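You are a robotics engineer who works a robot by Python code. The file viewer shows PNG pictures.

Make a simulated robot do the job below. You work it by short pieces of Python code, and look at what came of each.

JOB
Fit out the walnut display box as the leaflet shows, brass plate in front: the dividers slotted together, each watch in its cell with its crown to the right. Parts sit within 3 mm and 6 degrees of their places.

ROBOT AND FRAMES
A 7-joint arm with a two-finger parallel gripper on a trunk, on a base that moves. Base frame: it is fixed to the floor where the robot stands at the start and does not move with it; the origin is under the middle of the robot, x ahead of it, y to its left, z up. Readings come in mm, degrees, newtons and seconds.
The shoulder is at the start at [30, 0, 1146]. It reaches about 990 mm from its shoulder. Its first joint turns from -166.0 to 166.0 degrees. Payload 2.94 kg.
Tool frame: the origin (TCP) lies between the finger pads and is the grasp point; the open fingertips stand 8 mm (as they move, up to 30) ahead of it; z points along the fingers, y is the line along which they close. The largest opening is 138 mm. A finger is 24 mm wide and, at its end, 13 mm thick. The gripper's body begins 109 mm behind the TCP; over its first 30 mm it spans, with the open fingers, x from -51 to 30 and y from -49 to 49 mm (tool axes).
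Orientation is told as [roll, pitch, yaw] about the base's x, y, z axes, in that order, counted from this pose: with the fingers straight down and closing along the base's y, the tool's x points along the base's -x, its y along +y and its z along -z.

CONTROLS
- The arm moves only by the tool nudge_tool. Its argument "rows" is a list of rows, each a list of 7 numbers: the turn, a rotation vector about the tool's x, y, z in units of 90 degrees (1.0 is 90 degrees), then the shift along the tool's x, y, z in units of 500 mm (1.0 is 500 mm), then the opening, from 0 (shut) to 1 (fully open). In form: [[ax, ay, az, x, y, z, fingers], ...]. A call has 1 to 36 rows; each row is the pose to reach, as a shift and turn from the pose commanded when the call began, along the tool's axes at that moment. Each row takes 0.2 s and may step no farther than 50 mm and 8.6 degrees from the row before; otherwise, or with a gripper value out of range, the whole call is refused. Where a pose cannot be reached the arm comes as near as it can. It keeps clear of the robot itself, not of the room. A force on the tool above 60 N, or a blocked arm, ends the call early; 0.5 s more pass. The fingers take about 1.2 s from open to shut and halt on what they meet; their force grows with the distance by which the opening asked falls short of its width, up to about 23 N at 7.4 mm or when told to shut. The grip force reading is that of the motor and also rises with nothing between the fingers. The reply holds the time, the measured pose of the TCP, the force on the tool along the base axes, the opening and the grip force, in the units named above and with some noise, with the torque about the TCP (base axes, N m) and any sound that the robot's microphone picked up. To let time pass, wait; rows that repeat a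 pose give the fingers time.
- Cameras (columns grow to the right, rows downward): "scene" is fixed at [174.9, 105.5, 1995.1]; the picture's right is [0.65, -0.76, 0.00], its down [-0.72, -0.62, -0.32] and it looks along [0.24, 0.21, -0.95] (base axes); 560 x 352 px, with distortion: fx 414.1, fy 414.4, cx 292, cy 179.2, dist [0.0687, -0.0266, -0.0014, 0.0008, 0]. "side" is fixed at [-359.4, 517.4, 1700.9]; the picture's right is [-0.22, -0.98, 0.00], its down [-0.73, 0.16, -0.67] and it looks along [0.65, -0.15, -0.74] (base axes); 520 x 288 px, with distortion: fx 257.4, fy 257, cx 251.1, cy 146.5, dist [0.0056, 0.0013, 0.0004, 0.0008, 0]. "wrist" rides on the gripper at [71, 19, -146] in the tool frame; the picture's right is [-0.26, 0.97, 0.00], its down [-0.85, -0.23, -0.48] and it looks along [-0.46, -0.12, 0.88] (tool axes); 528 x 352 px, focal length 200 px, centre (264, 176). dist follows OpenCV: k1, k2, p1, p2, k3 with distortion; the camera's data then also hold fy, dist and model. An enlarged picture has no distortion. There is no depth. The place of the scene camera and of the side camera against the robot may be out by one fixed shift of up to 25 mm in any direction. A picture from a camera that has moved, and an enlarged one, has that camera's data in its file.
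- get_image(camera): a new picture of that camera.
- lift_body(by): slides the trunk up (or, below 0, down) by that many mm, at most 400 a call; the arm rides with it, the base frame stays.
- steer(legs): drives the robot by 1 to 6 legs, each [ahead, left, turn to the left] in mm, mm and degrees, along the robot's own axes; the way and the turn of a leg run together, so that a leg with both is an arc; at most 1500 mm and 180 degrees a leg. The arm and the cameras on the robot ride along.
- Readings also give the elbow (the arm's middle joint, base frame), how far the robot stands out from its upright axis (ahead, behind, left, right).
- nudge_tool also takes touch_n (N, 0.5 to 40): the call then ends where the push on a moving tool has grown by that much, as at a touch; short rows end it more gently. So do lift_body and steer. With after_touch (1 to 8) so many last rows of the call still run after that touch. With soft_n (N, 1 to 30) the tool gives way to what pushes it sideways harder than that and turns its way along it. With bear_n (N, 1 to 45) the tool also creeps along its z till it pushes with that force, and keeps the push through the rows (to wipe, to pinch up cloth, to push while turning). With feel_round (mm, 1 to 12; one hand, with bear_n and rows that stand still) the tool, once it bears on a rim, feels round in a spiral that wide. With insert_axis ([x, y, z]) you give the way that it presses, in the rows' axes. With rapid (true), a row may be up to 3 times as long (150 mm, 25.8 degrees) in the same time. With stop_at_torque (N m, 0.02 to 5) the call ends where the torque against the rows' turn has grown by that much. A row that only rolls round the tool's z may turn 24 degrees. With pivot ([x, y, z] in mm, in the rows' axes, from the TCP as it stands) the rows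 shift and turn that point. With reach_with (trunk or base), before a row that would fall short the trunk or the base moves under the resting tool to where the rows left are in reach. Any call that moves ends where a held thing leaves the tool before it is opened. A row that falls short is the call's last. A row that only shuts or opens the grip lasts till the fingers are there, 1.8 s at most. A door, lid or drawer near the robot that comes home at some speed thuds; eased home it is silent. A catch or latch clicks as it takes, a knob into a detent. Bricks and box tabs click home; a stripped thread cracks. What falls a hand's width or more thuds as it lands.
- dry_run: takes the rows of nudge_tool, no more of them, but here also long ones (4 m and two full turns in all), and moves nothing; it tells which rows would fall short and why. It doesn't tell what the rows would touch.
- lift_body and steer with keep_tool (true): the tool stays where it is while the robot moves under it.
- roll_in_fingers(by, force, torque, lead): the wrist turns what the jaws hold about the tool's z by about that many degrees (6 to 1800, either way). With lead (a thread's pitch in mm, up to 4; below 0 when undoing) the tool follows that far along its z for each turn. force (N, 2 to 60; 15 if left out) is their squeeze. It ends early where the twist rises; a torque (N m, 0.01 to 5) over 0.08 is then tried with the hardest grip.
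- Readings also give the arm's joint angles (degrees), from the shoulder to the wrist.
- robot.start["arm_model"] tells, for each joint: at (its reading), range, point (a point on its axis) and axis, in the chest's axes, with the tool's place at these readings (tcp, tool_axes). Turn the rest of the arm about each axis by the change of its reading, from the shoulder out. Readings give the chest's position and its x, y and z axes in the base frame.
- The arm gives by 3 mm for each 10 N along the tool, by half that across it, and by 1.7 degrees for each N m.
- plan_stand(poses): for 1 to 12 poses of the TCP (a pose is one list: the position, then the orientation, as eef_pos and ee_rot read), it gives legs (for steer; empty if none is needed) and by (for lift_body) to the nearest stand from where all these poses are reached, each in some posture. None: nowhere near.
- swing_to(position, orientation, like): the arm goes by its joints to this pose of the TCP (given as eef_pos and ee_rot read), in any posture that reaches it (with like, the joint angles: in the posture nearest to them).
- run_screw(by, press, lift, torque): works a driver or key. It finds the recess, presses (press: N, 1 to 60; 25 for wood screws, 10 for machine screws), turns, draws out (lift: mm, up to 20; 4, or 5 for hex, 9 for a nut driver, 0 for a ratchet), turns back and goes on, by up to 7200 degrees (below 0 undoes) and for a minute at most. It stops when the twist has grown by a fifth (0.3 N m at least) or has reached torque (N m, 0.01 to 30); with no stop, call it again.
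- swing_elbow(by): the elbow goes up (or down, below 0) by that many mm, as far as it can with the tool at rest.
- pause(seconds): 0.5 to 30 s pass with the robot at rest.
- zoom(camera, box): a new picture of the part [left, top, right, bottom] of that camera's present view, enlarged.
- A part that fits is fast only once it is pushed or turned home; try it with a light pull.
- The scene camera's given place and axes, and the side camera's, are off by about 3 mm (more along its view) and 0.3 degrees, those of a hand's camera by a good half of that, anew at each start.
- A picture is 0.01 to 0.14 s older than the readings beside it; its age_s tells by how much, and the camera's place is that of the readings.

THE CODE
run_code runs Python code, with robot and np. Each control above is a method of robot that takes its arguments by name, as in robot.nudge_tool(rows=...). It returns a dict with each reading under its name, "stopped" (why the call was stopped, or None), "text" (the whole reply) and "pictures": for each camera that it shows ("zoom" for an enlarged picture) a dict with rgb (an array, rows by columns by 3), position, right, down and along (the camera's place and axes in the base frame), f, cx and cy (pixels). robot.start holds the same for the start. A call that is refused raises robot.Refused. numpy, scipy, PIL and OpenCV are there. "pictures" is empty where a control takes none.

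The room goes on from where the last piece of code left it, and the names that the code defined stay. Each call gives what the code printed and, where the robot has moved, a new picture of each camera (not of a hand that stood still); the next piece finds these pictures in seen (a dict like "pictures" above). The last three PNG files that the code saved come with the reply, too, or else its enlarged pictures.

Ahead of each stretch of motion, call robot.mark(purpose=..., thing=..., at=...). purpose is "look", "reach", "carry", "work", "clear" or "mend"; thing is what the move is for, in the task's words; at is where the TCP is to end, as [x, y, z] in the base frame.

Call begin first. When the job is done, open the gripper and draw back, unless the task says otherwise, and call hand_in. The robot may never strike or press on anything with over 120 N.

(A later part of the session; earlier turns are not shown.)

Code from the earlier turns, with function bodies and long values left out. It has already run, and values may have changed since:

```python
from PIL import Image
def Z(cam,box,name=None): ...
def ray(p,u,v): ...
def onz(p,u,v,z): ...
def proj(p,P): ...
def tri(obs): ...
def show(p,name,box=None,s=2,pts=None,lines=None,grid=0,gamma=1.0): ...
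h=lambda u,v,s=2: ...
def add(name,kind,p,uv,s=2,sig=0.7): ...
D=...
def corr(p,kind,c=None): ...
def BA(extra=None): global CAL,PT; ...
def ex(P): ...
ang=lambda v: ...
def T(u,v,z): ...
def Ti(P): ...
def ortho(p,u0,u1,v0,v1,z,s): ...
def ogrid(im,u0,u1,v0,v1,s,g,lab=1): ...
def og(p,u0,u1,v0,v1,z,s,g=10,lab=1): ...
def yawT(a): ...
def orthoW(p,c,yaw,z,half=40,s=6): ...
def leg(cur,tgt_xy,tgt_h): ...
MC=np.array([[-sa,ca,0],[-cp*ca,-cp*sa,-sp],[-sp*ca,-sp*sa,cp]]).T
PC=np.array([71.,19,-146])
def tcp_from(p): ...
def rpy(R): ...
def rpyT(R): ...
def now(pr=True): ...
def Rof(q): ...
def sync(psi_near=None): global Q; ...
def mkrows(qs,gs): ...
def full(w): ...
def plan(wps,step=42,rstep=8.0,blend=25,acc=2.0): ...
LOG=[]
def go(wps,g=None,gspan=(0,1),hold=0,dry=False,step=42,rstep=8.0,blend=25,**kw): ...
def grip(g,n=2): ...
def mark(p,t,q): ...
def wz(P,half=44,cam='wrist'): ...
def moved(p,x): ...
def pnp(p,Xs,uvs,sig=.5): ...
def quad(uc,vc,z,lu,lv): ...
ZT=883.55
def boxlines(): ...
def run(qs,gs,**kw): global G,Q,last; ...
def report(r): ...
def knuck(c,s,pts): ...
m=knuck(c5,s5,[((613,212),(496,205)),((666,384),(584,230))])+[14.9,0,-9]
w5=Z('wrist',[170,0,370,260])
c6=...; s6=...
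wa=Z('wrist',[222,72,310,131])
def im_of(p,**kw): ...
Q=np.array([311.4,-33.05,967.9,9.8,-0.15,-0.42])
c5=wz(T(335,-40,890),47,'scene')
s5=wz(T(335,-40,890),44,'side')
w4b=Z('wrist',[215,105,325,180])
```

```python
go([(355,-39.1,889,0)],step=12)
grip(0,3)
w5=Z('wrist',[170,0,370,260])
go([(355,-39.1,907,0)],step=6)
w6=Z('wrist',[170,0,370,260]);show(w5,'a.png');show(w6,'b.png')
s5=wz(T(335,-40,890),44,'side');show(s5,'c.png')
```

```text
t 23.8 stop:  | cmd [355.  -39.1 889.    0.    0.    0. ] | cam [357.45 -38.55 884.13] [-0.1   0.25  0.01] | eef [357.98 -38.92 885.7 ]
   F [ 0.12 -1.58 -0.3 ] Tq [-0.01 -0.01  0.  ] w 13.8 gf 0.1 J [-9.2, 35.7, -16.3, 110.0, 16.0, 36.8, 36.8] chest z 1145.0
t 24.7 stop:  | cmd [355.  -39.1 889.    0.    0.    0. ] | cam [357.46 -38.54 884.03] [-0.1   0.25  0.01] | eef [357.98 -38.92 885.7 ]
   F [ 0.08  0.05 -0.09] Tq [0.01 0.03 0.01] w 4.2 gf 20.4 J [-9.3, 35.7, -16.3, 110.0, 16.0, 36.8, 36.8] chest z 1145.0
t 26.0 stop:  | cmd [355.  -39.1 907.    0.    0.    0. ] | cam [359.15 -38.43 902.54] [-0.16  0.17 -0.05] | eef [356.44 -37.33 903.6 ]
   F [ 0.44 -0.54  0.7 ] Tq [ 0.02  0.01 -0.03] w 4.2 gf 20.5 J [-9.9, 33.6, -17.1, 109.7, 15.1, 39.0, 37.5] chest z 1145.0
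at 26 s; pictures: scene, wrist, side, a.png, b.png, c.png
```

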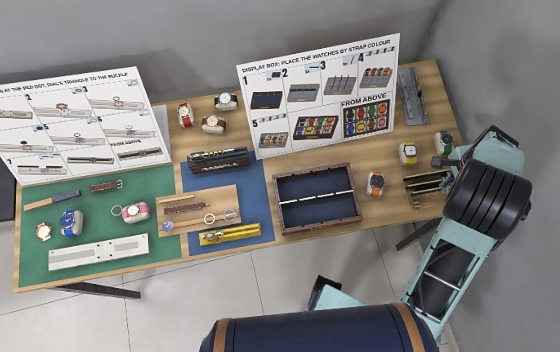

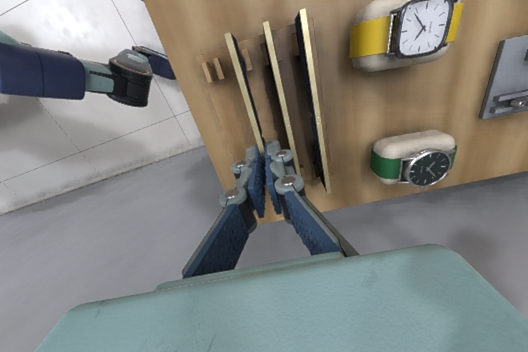

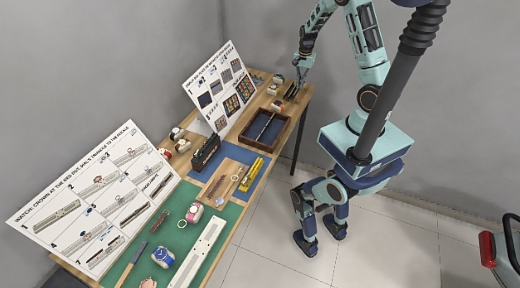

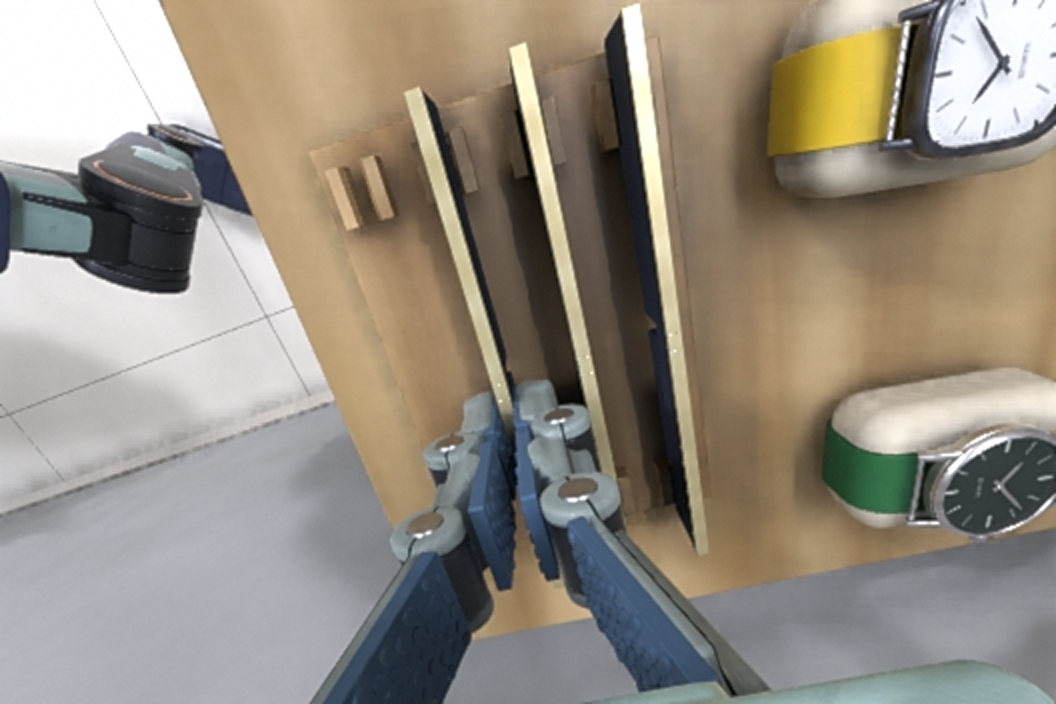

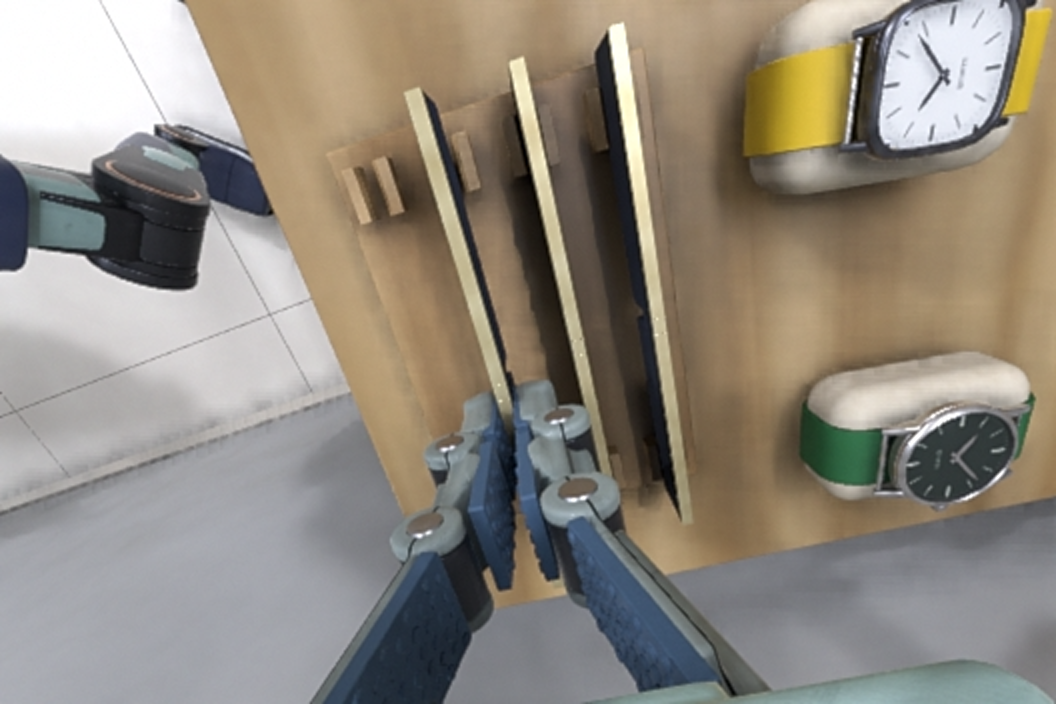

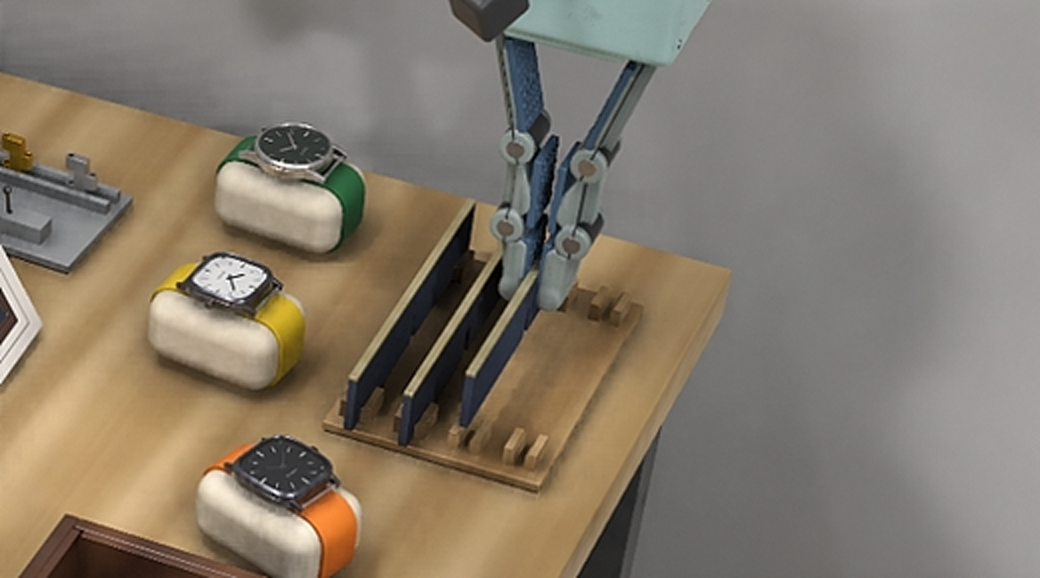

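```python
mark('carry','short divider',(-51.4,18.4,891))
go([(355,-39.1,965,0),(-51.4,18.4,965,90),(-51.4,18.4,927,90)],step=36,blend=30,hold=1)
def boxlook(u,z):
    global c6,s6,w6
    c6=wz(T(-20,0,900),52,'scene');s6=wz(T(-10,0,890),44,'side');w6=Z('wrist',[170,0,370,260])
    L=[quad(u,0,z,4,154)]+boxlines()
    show(corr(c6,'scene'),'a.png',lines=L);show(corr(s6,'side'),'b.png',lines=L,box=[90,0,450,289],s=3);show(w6,'c.png',gamma=.7)
boxlook(-51.7,916.6)
```

```text
t 29.6 stop:  | cmd [-51.4  18.4 927.   90.    0.    0. ] | cam [-48.04  17.48 925.69] [ 0.27 -0.22 89.85] | eef [-49.25  17.67 924.6 ]
   F [-0.43  1.32  0.2 ] Tq [0.04 0.01 0.01] w 4.2 gf 21.1 J [-43.7, 25.9, 8.5, 117.2, -5.9, 37.1, 20.0] chest z 1145.0
at 30 s; pictures: scene, wrist, side, a.png, b.png, c.png
```

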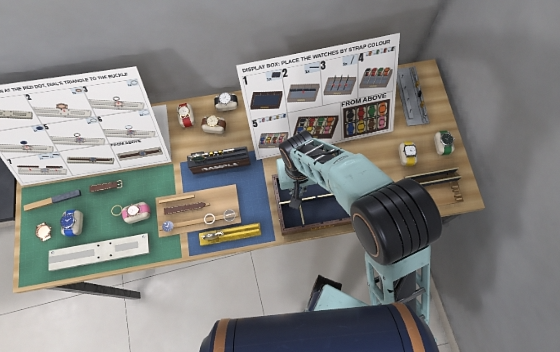

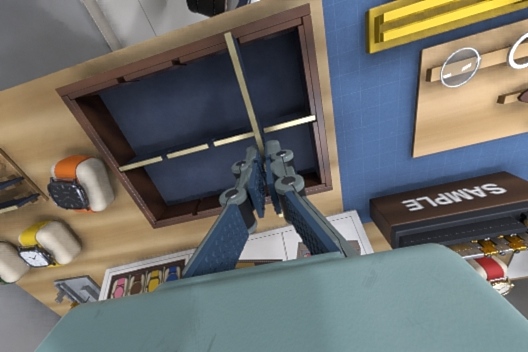

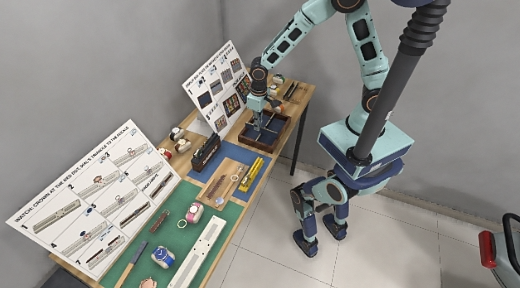

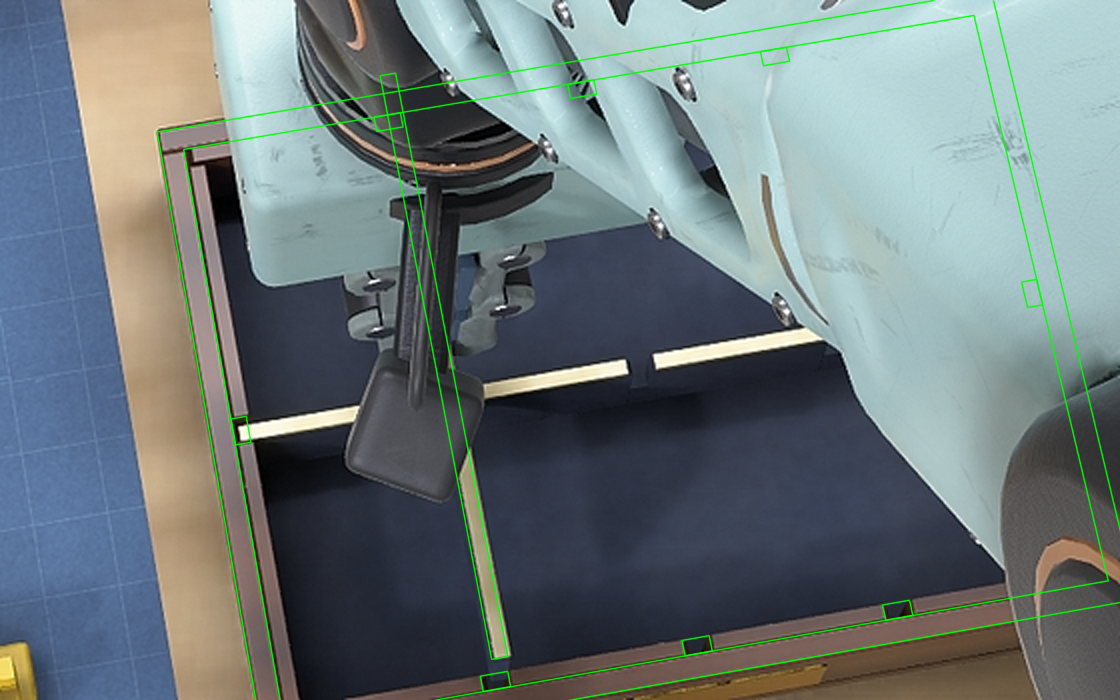

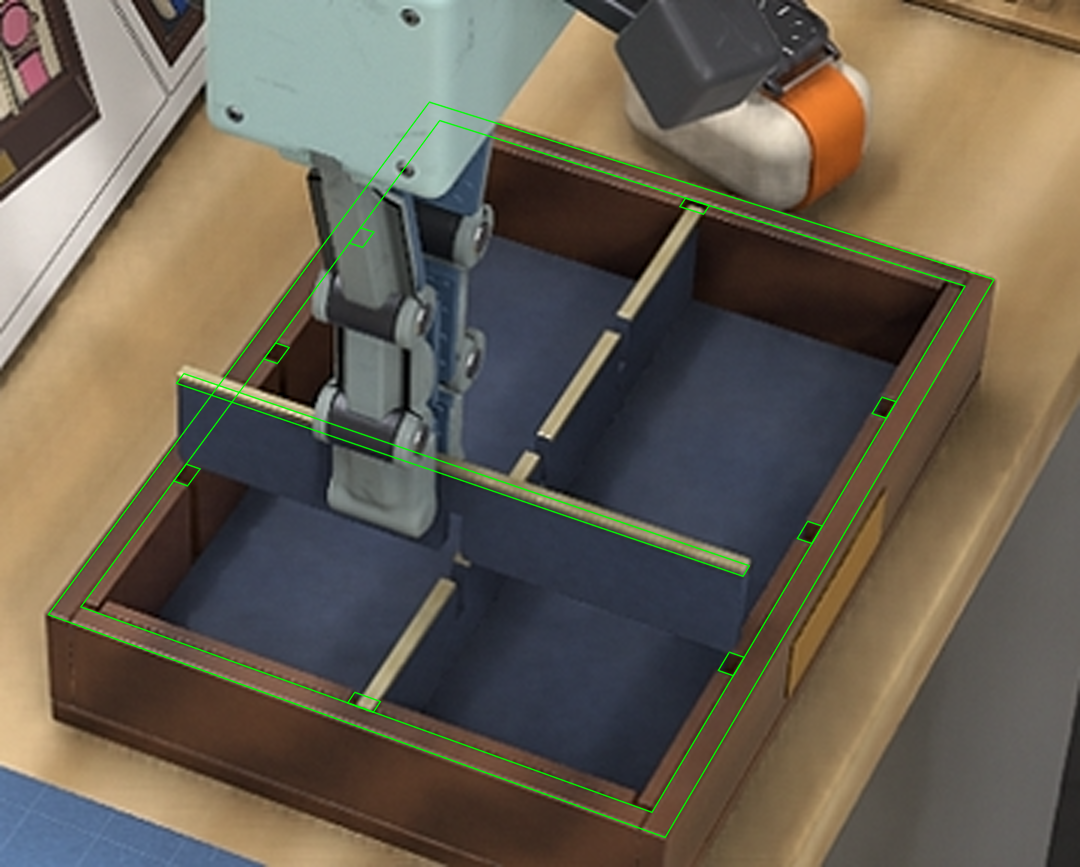

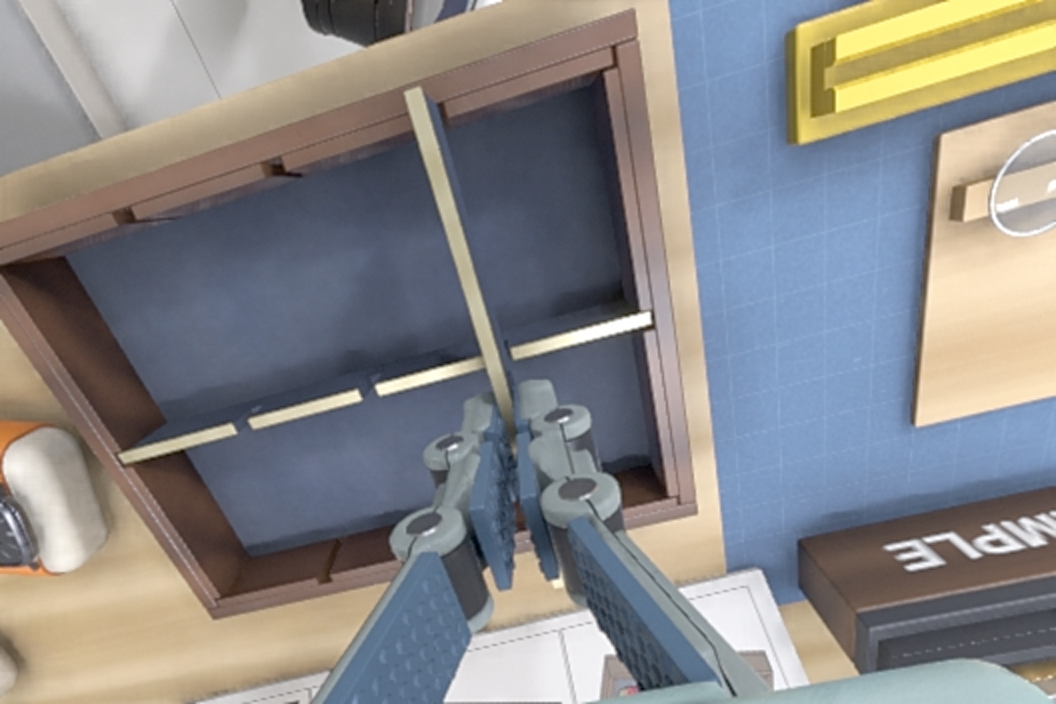

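```python
def ends(sc,sf,sb_):
    cc,cs=corr(c6,'scene'),corr(s6,'side');hs=lambda q:np.array(h(*q,3))+[90,0]
    X,e=tri([(cc,*h(*sc)),(cs,*hs(sf))]);print('front',Ti(X),e,'back',Ti(onz(cs,*hs(sb_),X[2])));return X
X=ends((502,658),(747,564),(181,372))
cw=corr(w6,'wrist')
cw2=pnp(cw,[T(-111.8,-83.7,ZT),T(-111.8,83.7,ZT),T(111.8,83.7,ZT),T(-104.8,0,880.3),T(104.8,0,880.3),T(-3.5,-77.7,ZT),T(48.2,-77.7,ZT)],np.array([h(*q) for q in [(634,8),(697,514),(214,619),(652,318),(122,459),(281,157),(131,207)]]))
cs=corr(s6,'side');hs=lambda q:np.array(h(*q,3))+[90,0]
for a,b in (((412,90),(747,564)),((557,587),(181,372))):
    X,e=tri([(cw2,*h(*a)),(cs,*hs(b))]);print(Ti(X),e)
wa=Z('wrist',[190,15,278,74]);wb=Z('wrist',[215,105,303,164])
Image.fromarray(np.vstack([im_of(wa,gamma=.6,s=1.5),im_of(wb,gamma=.6,s=1.5)])).save('c.png')
```

```text
front [-51.21 -77.31 918.35] [0.3, 0.3] back [-51.28  76.82 918.35]
pnp [-2.12  0.83  1.66  0.08 -0.2   0.05] res px [ 0.39  0.9   0.65 -0.27 -0.19  0.76 -0.67 -0.24  1.22 -0.24 -0.32 -0.52 -0.8  -0.39]
[-51.35 -77.16 918.62] [0.1, 0.1]
[-50.68  77.23 917.89] [0.2, 0.2]
at 30 s; pictures: c.png
```

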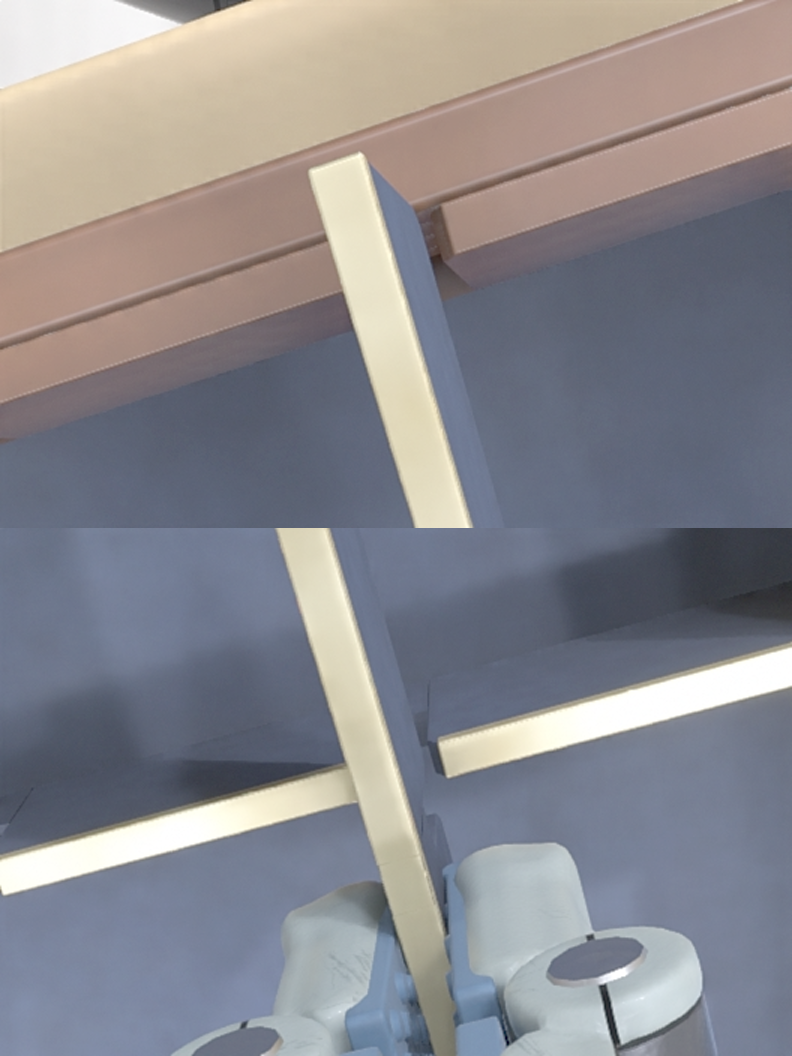

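```python
r=go([(-51.9,18.6,922,90.1),(-51.9,18.6,886.5,90.1)],step=6,blend=2,touch_n=9,hold=2)
boxlook(-51.7,880.3)
```

```text
t 32.3 stop: stopped in row 10: the force on the tool changed by as much as was asked; the commanded po | cmd [-51.9   18.6  888.58  90.1    0.     0.  ] | cam [-48.84  16.93 886.36] [ 0.13 -0.08 89.74] | eef [-49.58  18.56 887.1 ]
   F [ 0.62 -0.92  0.8 ] Tq [-0.02 -0.01  0.  ] w 4.2 gf 20.9 J [-44.5, 30.7, 7.6, 117.6, -7.0, 32.0, 21.0] chest z 1144.9
at 32 s; pictures: scene, wrist, side, a.png, b.png, c.png
```

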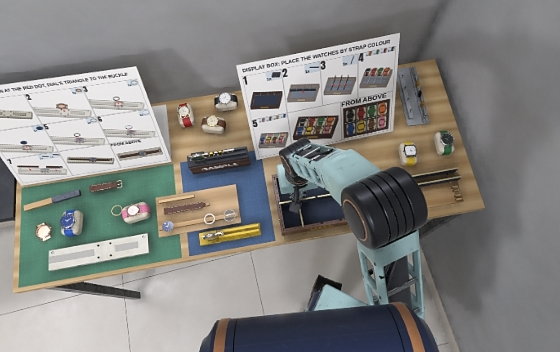

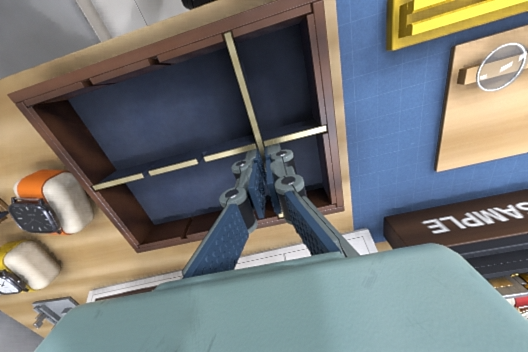

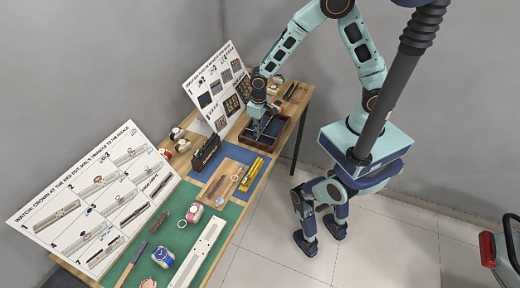

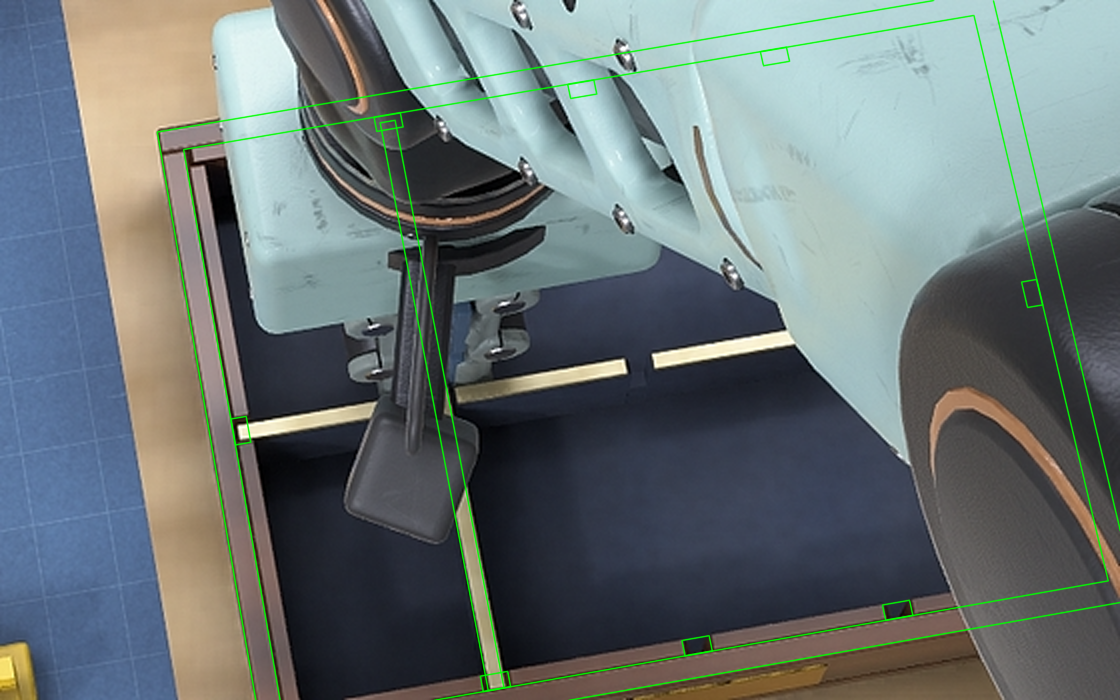

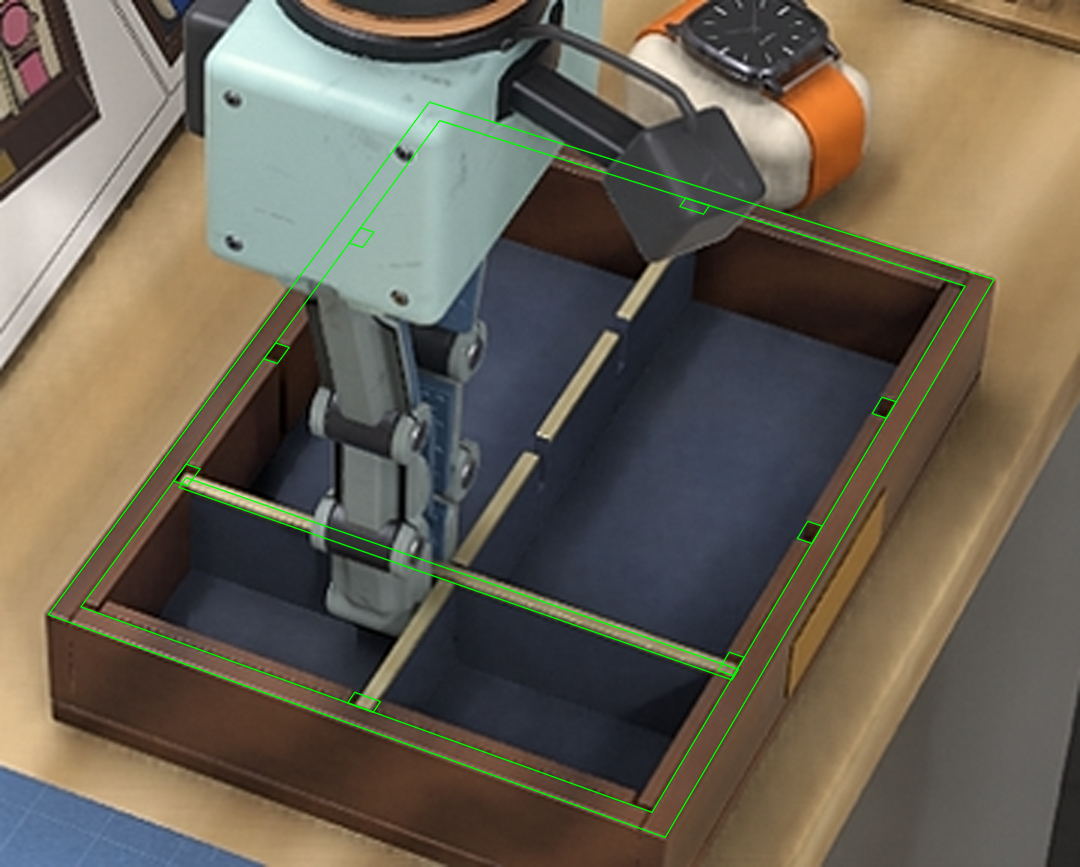

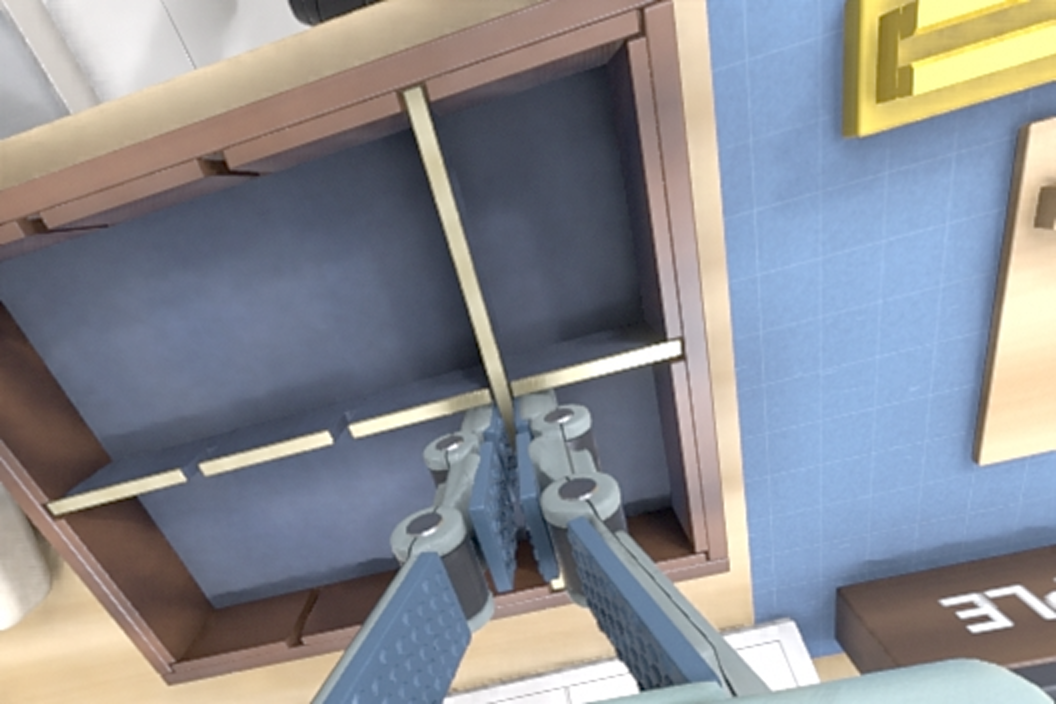

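```python
def racklook(u,v,z):
    global c5,s5,w4b
    P=[T(u-14.9,v+sg*20.5,z+9) for sg in(-1,1)]+[PT[k] for k in('S2l','S3l','S2r','S3r')]
    c5=wz(T(335,-20,890),47,'scene');s5=wz(T(335,-20,890),44,'side')
    Image.fromarray(np.vstack([im_of(corr(c5,'scene'),pts=P,box=[40,40,400,260],s=2.5),im_of(corr(s5,'side'),pts=P,box=[80,40,440,240],s=2.5)])).save('b.png')
    w4b=Z('wrist',[215,105,325,180]);show(w4b,'a.png',grid=20)
mark('clear','short divider',(Q[0],Q[1],950))
grip(14,1)
mark('reach','second short divider',(353.4,-13.6,889))
go([(Q[0],Q[1],955,Q[3]),(353.4,-13.6,955,0),(353.4,-13.6,911,0)],step=42,blend=22)
racklook(353.4,-13.9,911)
```

```text
t 32.9 stop:  | cmd [-51.9   18.6  888.58  90.1    0.     0.  ] | cam [-48.84  16.91 886.34] [ 0.13 -0.07 89.74] | eef [-49.58  18.56 887.  ]
   F [-0.27  0.05  0.31] Tq [-0.01 -0.01  0.02] w 14.3 gf 0.0 J [-44.5, 30.7, 7.6, 117.6, -7.0, 32.0, 21.0] chest z 1145.0
t 36.6 stop:  | cmd [353.4 -13.6 911.    0.    0.    0. ] | cam [354.81 -15.53 908.3 ] [-0.09  0.11 -0.32] | eef [354.53 -14.67 909.3 ]
   F [-1.   -0.04  0.6 ] Tq [ 0.01 -0.01 -0.03] w 14.3 gf 0.1 J [-10.5, 34.7, -15.7, 106.2, 13.6, 41.1, 41.3] chest z 1145.0
at 37 s; pictures: scene, wrist, side, b.png, a.png
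```

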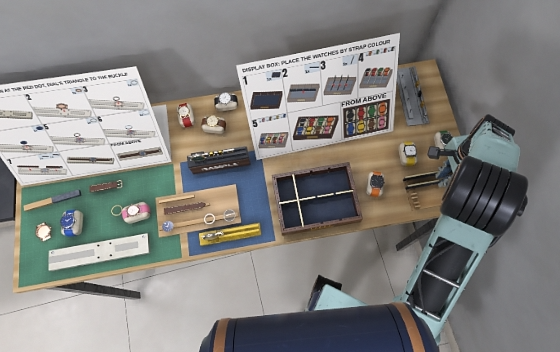

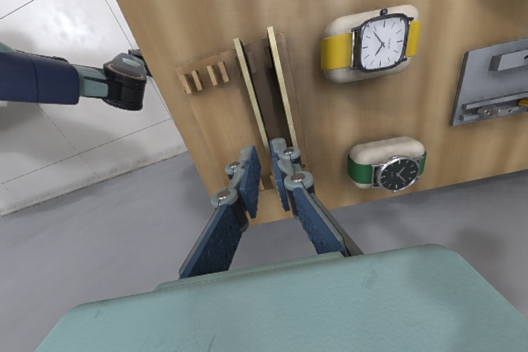

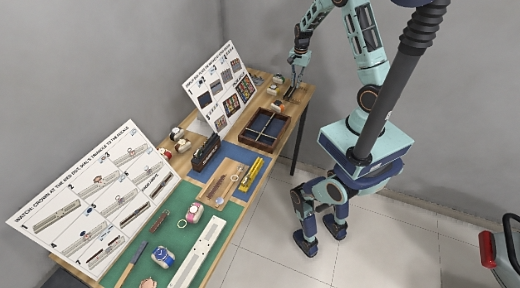

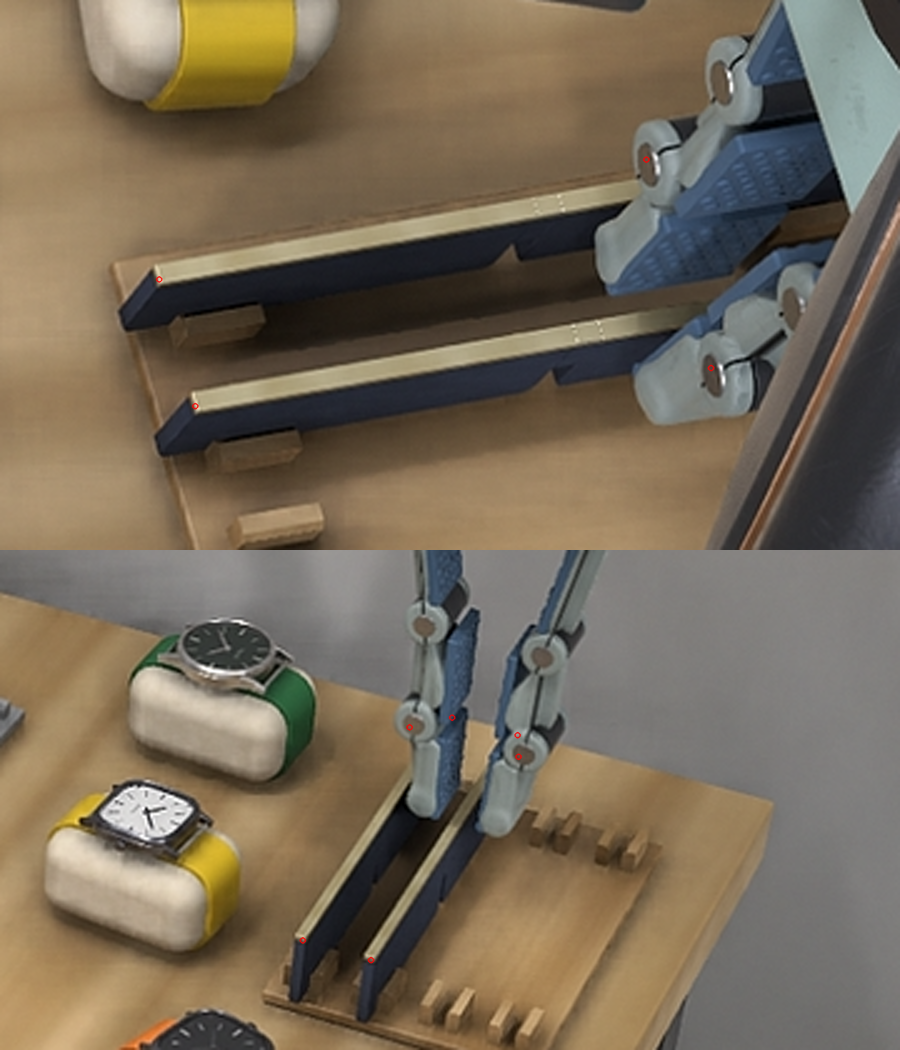

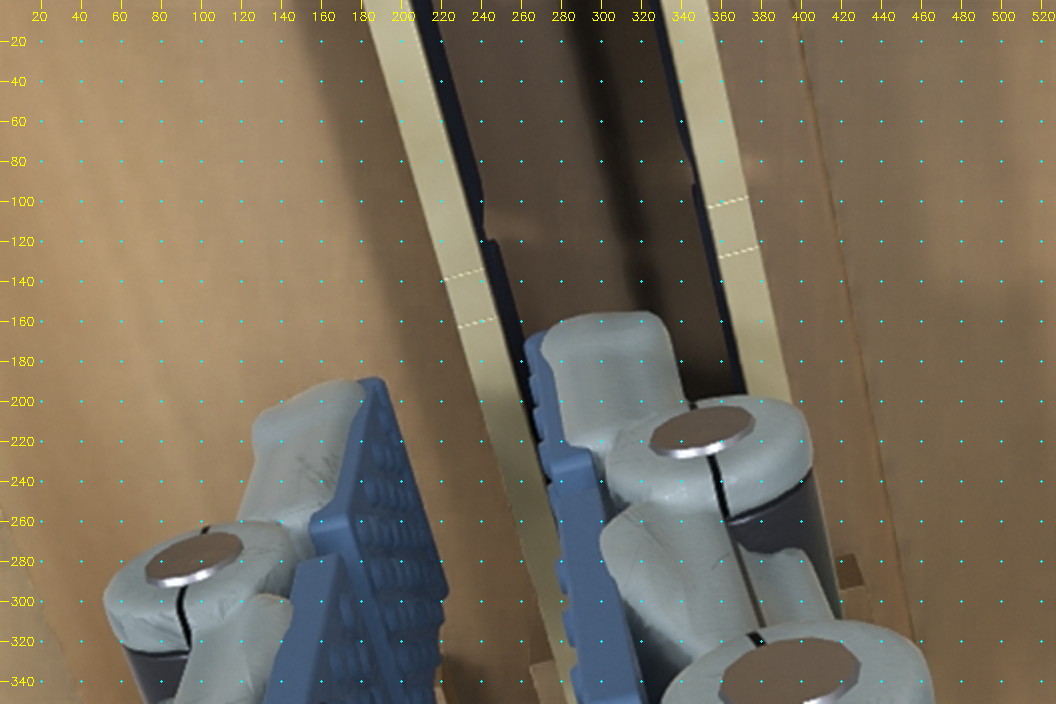

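```python
def toolcam(p):
    q=dict(p);q['position']=PC.copy();q['right'],q['down'],q['along']=MC.T;return q
def tpt(p,u,v,zt,s=2): return onz(toolcam(p),*h(u,v,s),zt)
a=tpt(w4b,442,319,905-878.6);b=tpt(w4b,470,298,911.5-878.6);print(a,b)
print('pad tips',tpt(w4b,381,381,29),tpt(w4b,526,340,29),'knuckles',tpt(w4b,193,555,-9),tpt(w4b,702,427,-9))
print('held divider',tpt(w6,412,90,889-878.6),tpt(w6,501,393,889-878.6))
```

```text
[17.89  1.82 26.4 ] [17.22  4.38 32.9 ]
pad tips [12.6  -5.86 29.  ] [12.96  8.84 29.  ] knuckles [ 15.11 -19.14  -9.  ] [15.26 22.49 -9.  ]
held divider [95.93  1.14 10.4 ] [18.13  1.3  10.4 ]
at 37 s; pictures: none, as the robot has not moved
```

```python
def take_div(u,v,ut,name):
    global w5
    go([(u,v,904,0.2),(u,v,888.5,0.2)],step=12,blend=4)
    grip(0,3)
    w5=Z('wrist',[170,0,370,260])
    if not 3<last['gripper_width']<6: return
    mark('carry',name,(ut,18.4,889))
    qs=[Q+[0,0,d,0,0,0] for d in(2,6,11)];Q0=Q.copy();Q[2]+=11
    qs+=list(plan([(u,v,965,0.2),(ut,18.6,965,90.1),(ut,18.6,926,90.1)],36,8,30));Q[:]=Q0;qs.append(qs[-1])
    run(qs,[0]*len(qs))
take_div(354,-11.1,-0.2,'second short divider')
boxlook(0,917.3)
```

```text
t 37.7 stop:  | cmd [354.  -11.1 888.5   0.2   0.    0. ] | cam [356.01 -10.96 885.08] [-0.19  0.15 -0.18] | eef [355.81  -9.9  886.8 ]
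   F [-0.75 -0.35  0.1 ] Tq [-0.01 -0.02 -0.01] w 14.3 gf 0.1 J [-9.9, 37.6, -14.8, 105.7, 14.5, 38.8, 40.8] chest z 1145.0
t 38.6 stop:  | cmd [354.  -11.1 888.5   0.2   0.    0. ] | cam [356.33 -11.13 885.  ] [-0.2   0.13 -0.16] | eef [356.08 -10.07 886.8 ]
   F [-0.11 -0.2   0.14] Tq [ 0.02 -0.02 -0.02] w 4.3 gf 20.9 J [-9.9, 37.6, -14.8, 105.7, 14.5, 38.8, 40.7] chest z 1145.0
t 42.8 stop:  | cmd [ -0.2  18.6 926.   90.1   0.    0. ] | cam [  3.75  20.11 922.67] [ 0.61  0.03 89.91] | eef [  1.6   19.91 924.7 ]
   F [-0.45 -0.24  0.3 ] Tq [-0.02 -0.01  0.  ] w 4.3 gf 20.8 J [-36.1, 25.2, 8.9, 118.7, -5.3, 36.5, 12.4] chest z 1145.0
at 43 s; pictures: scene, wrist, side, a.png, b.png, c.png
```

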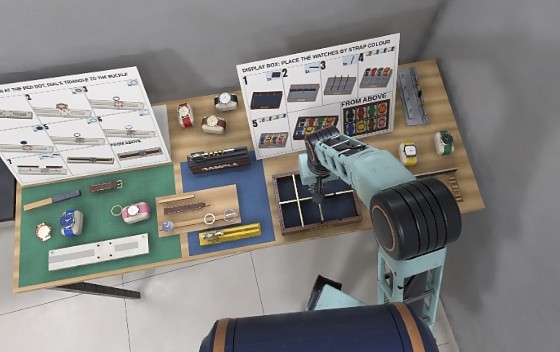

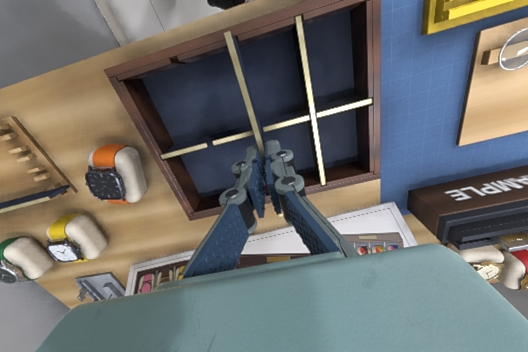

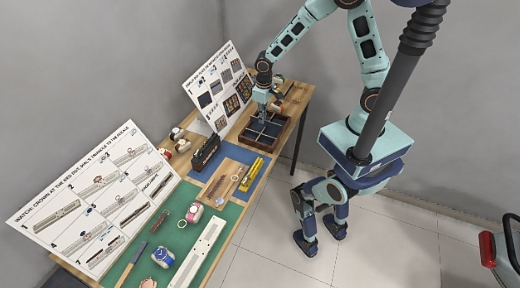

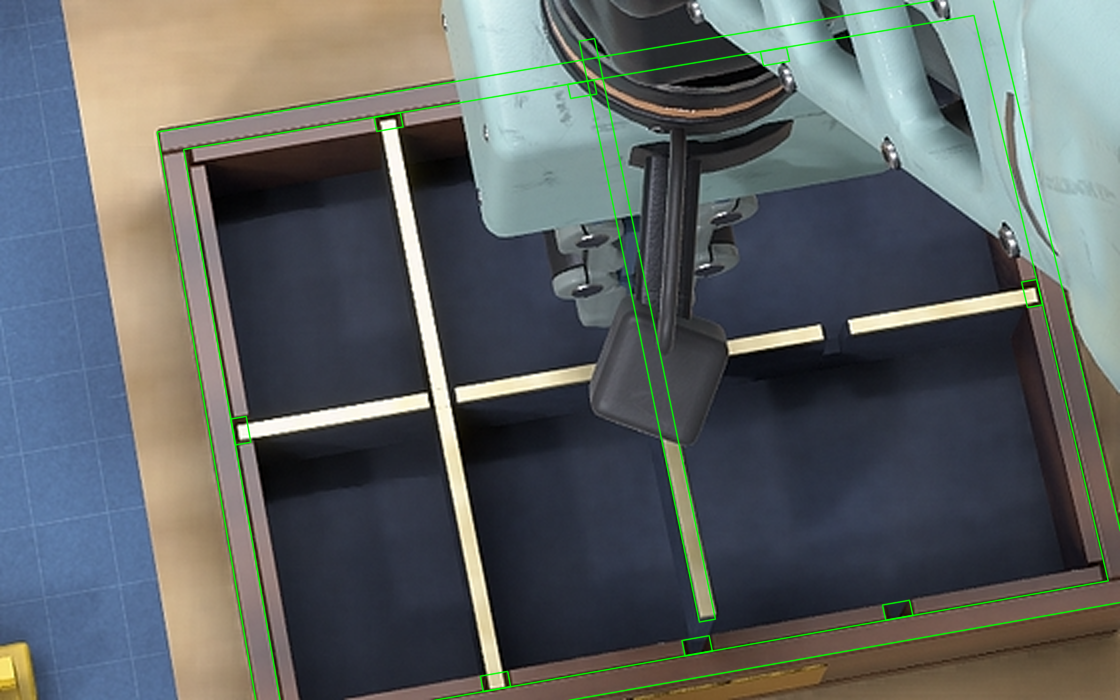

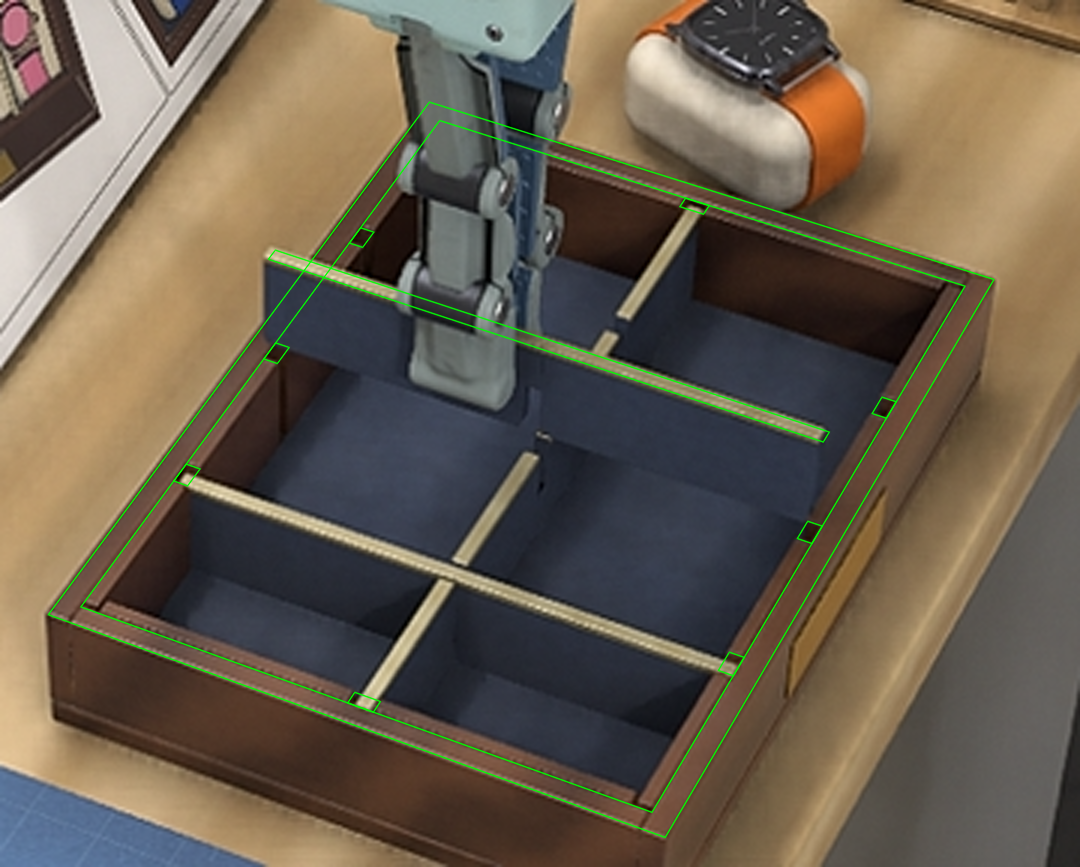

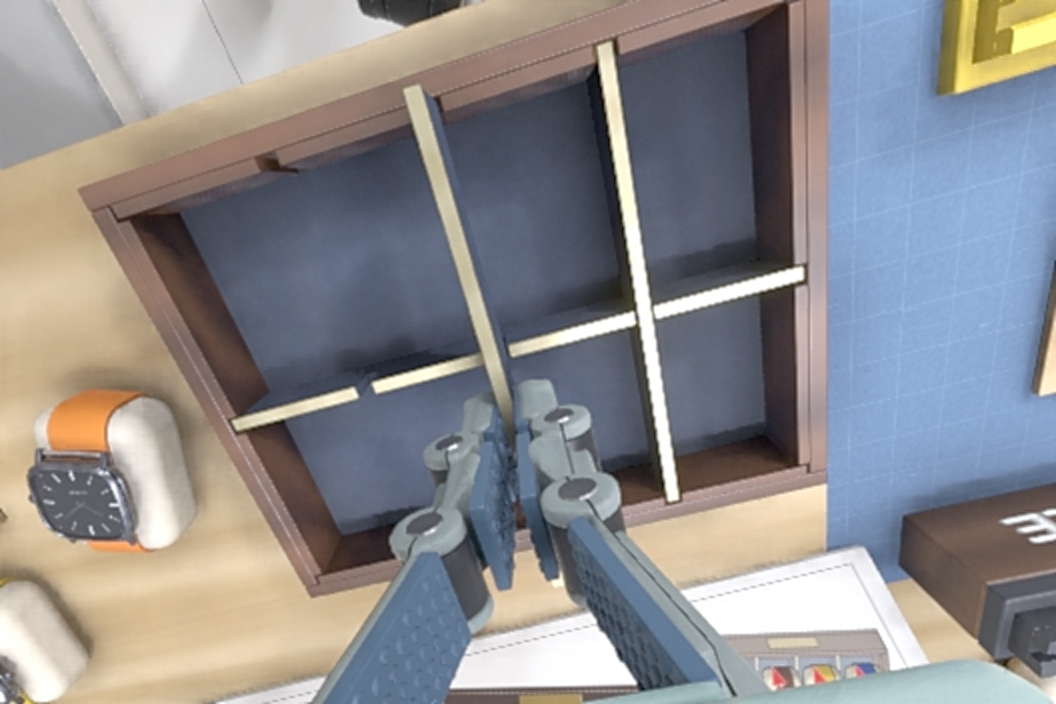

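```python
X=ends((706,616),(822,434),(268,253))
r=go([(-0.2,17.7,922,90.1,-0.2),(-0.2,17.7,886.5,90.1,-0.2)],step=6,blend=2,touch_n=9,hold=2)
boxlook(0,880.3)
```

```text
front [ -0.07 -76.01 917.78] [0.0, 0.0] back [ -0.46  77.73 917.78]
t 45.3 stop:  | cmd [ -0.2  17.7 886.5  90.1  -0.2   0. ] | cam [  3.56  17.73 886.18] [ 0.06 -0.08 89.66] | eef [  1.74  17.83 887.1 ]
   F [ 0.8  -0.33  8.82] Tq [-0.13 -0.01 -0.03] w 4.3 gf 20.4 J [-37.7, 29.8, 7.5, 119.5, -7.1, 31.2, 14.4] chest z 1146.1
at 45 s; pictures: scene, wrist, side, a.png, b.png, c.png
```

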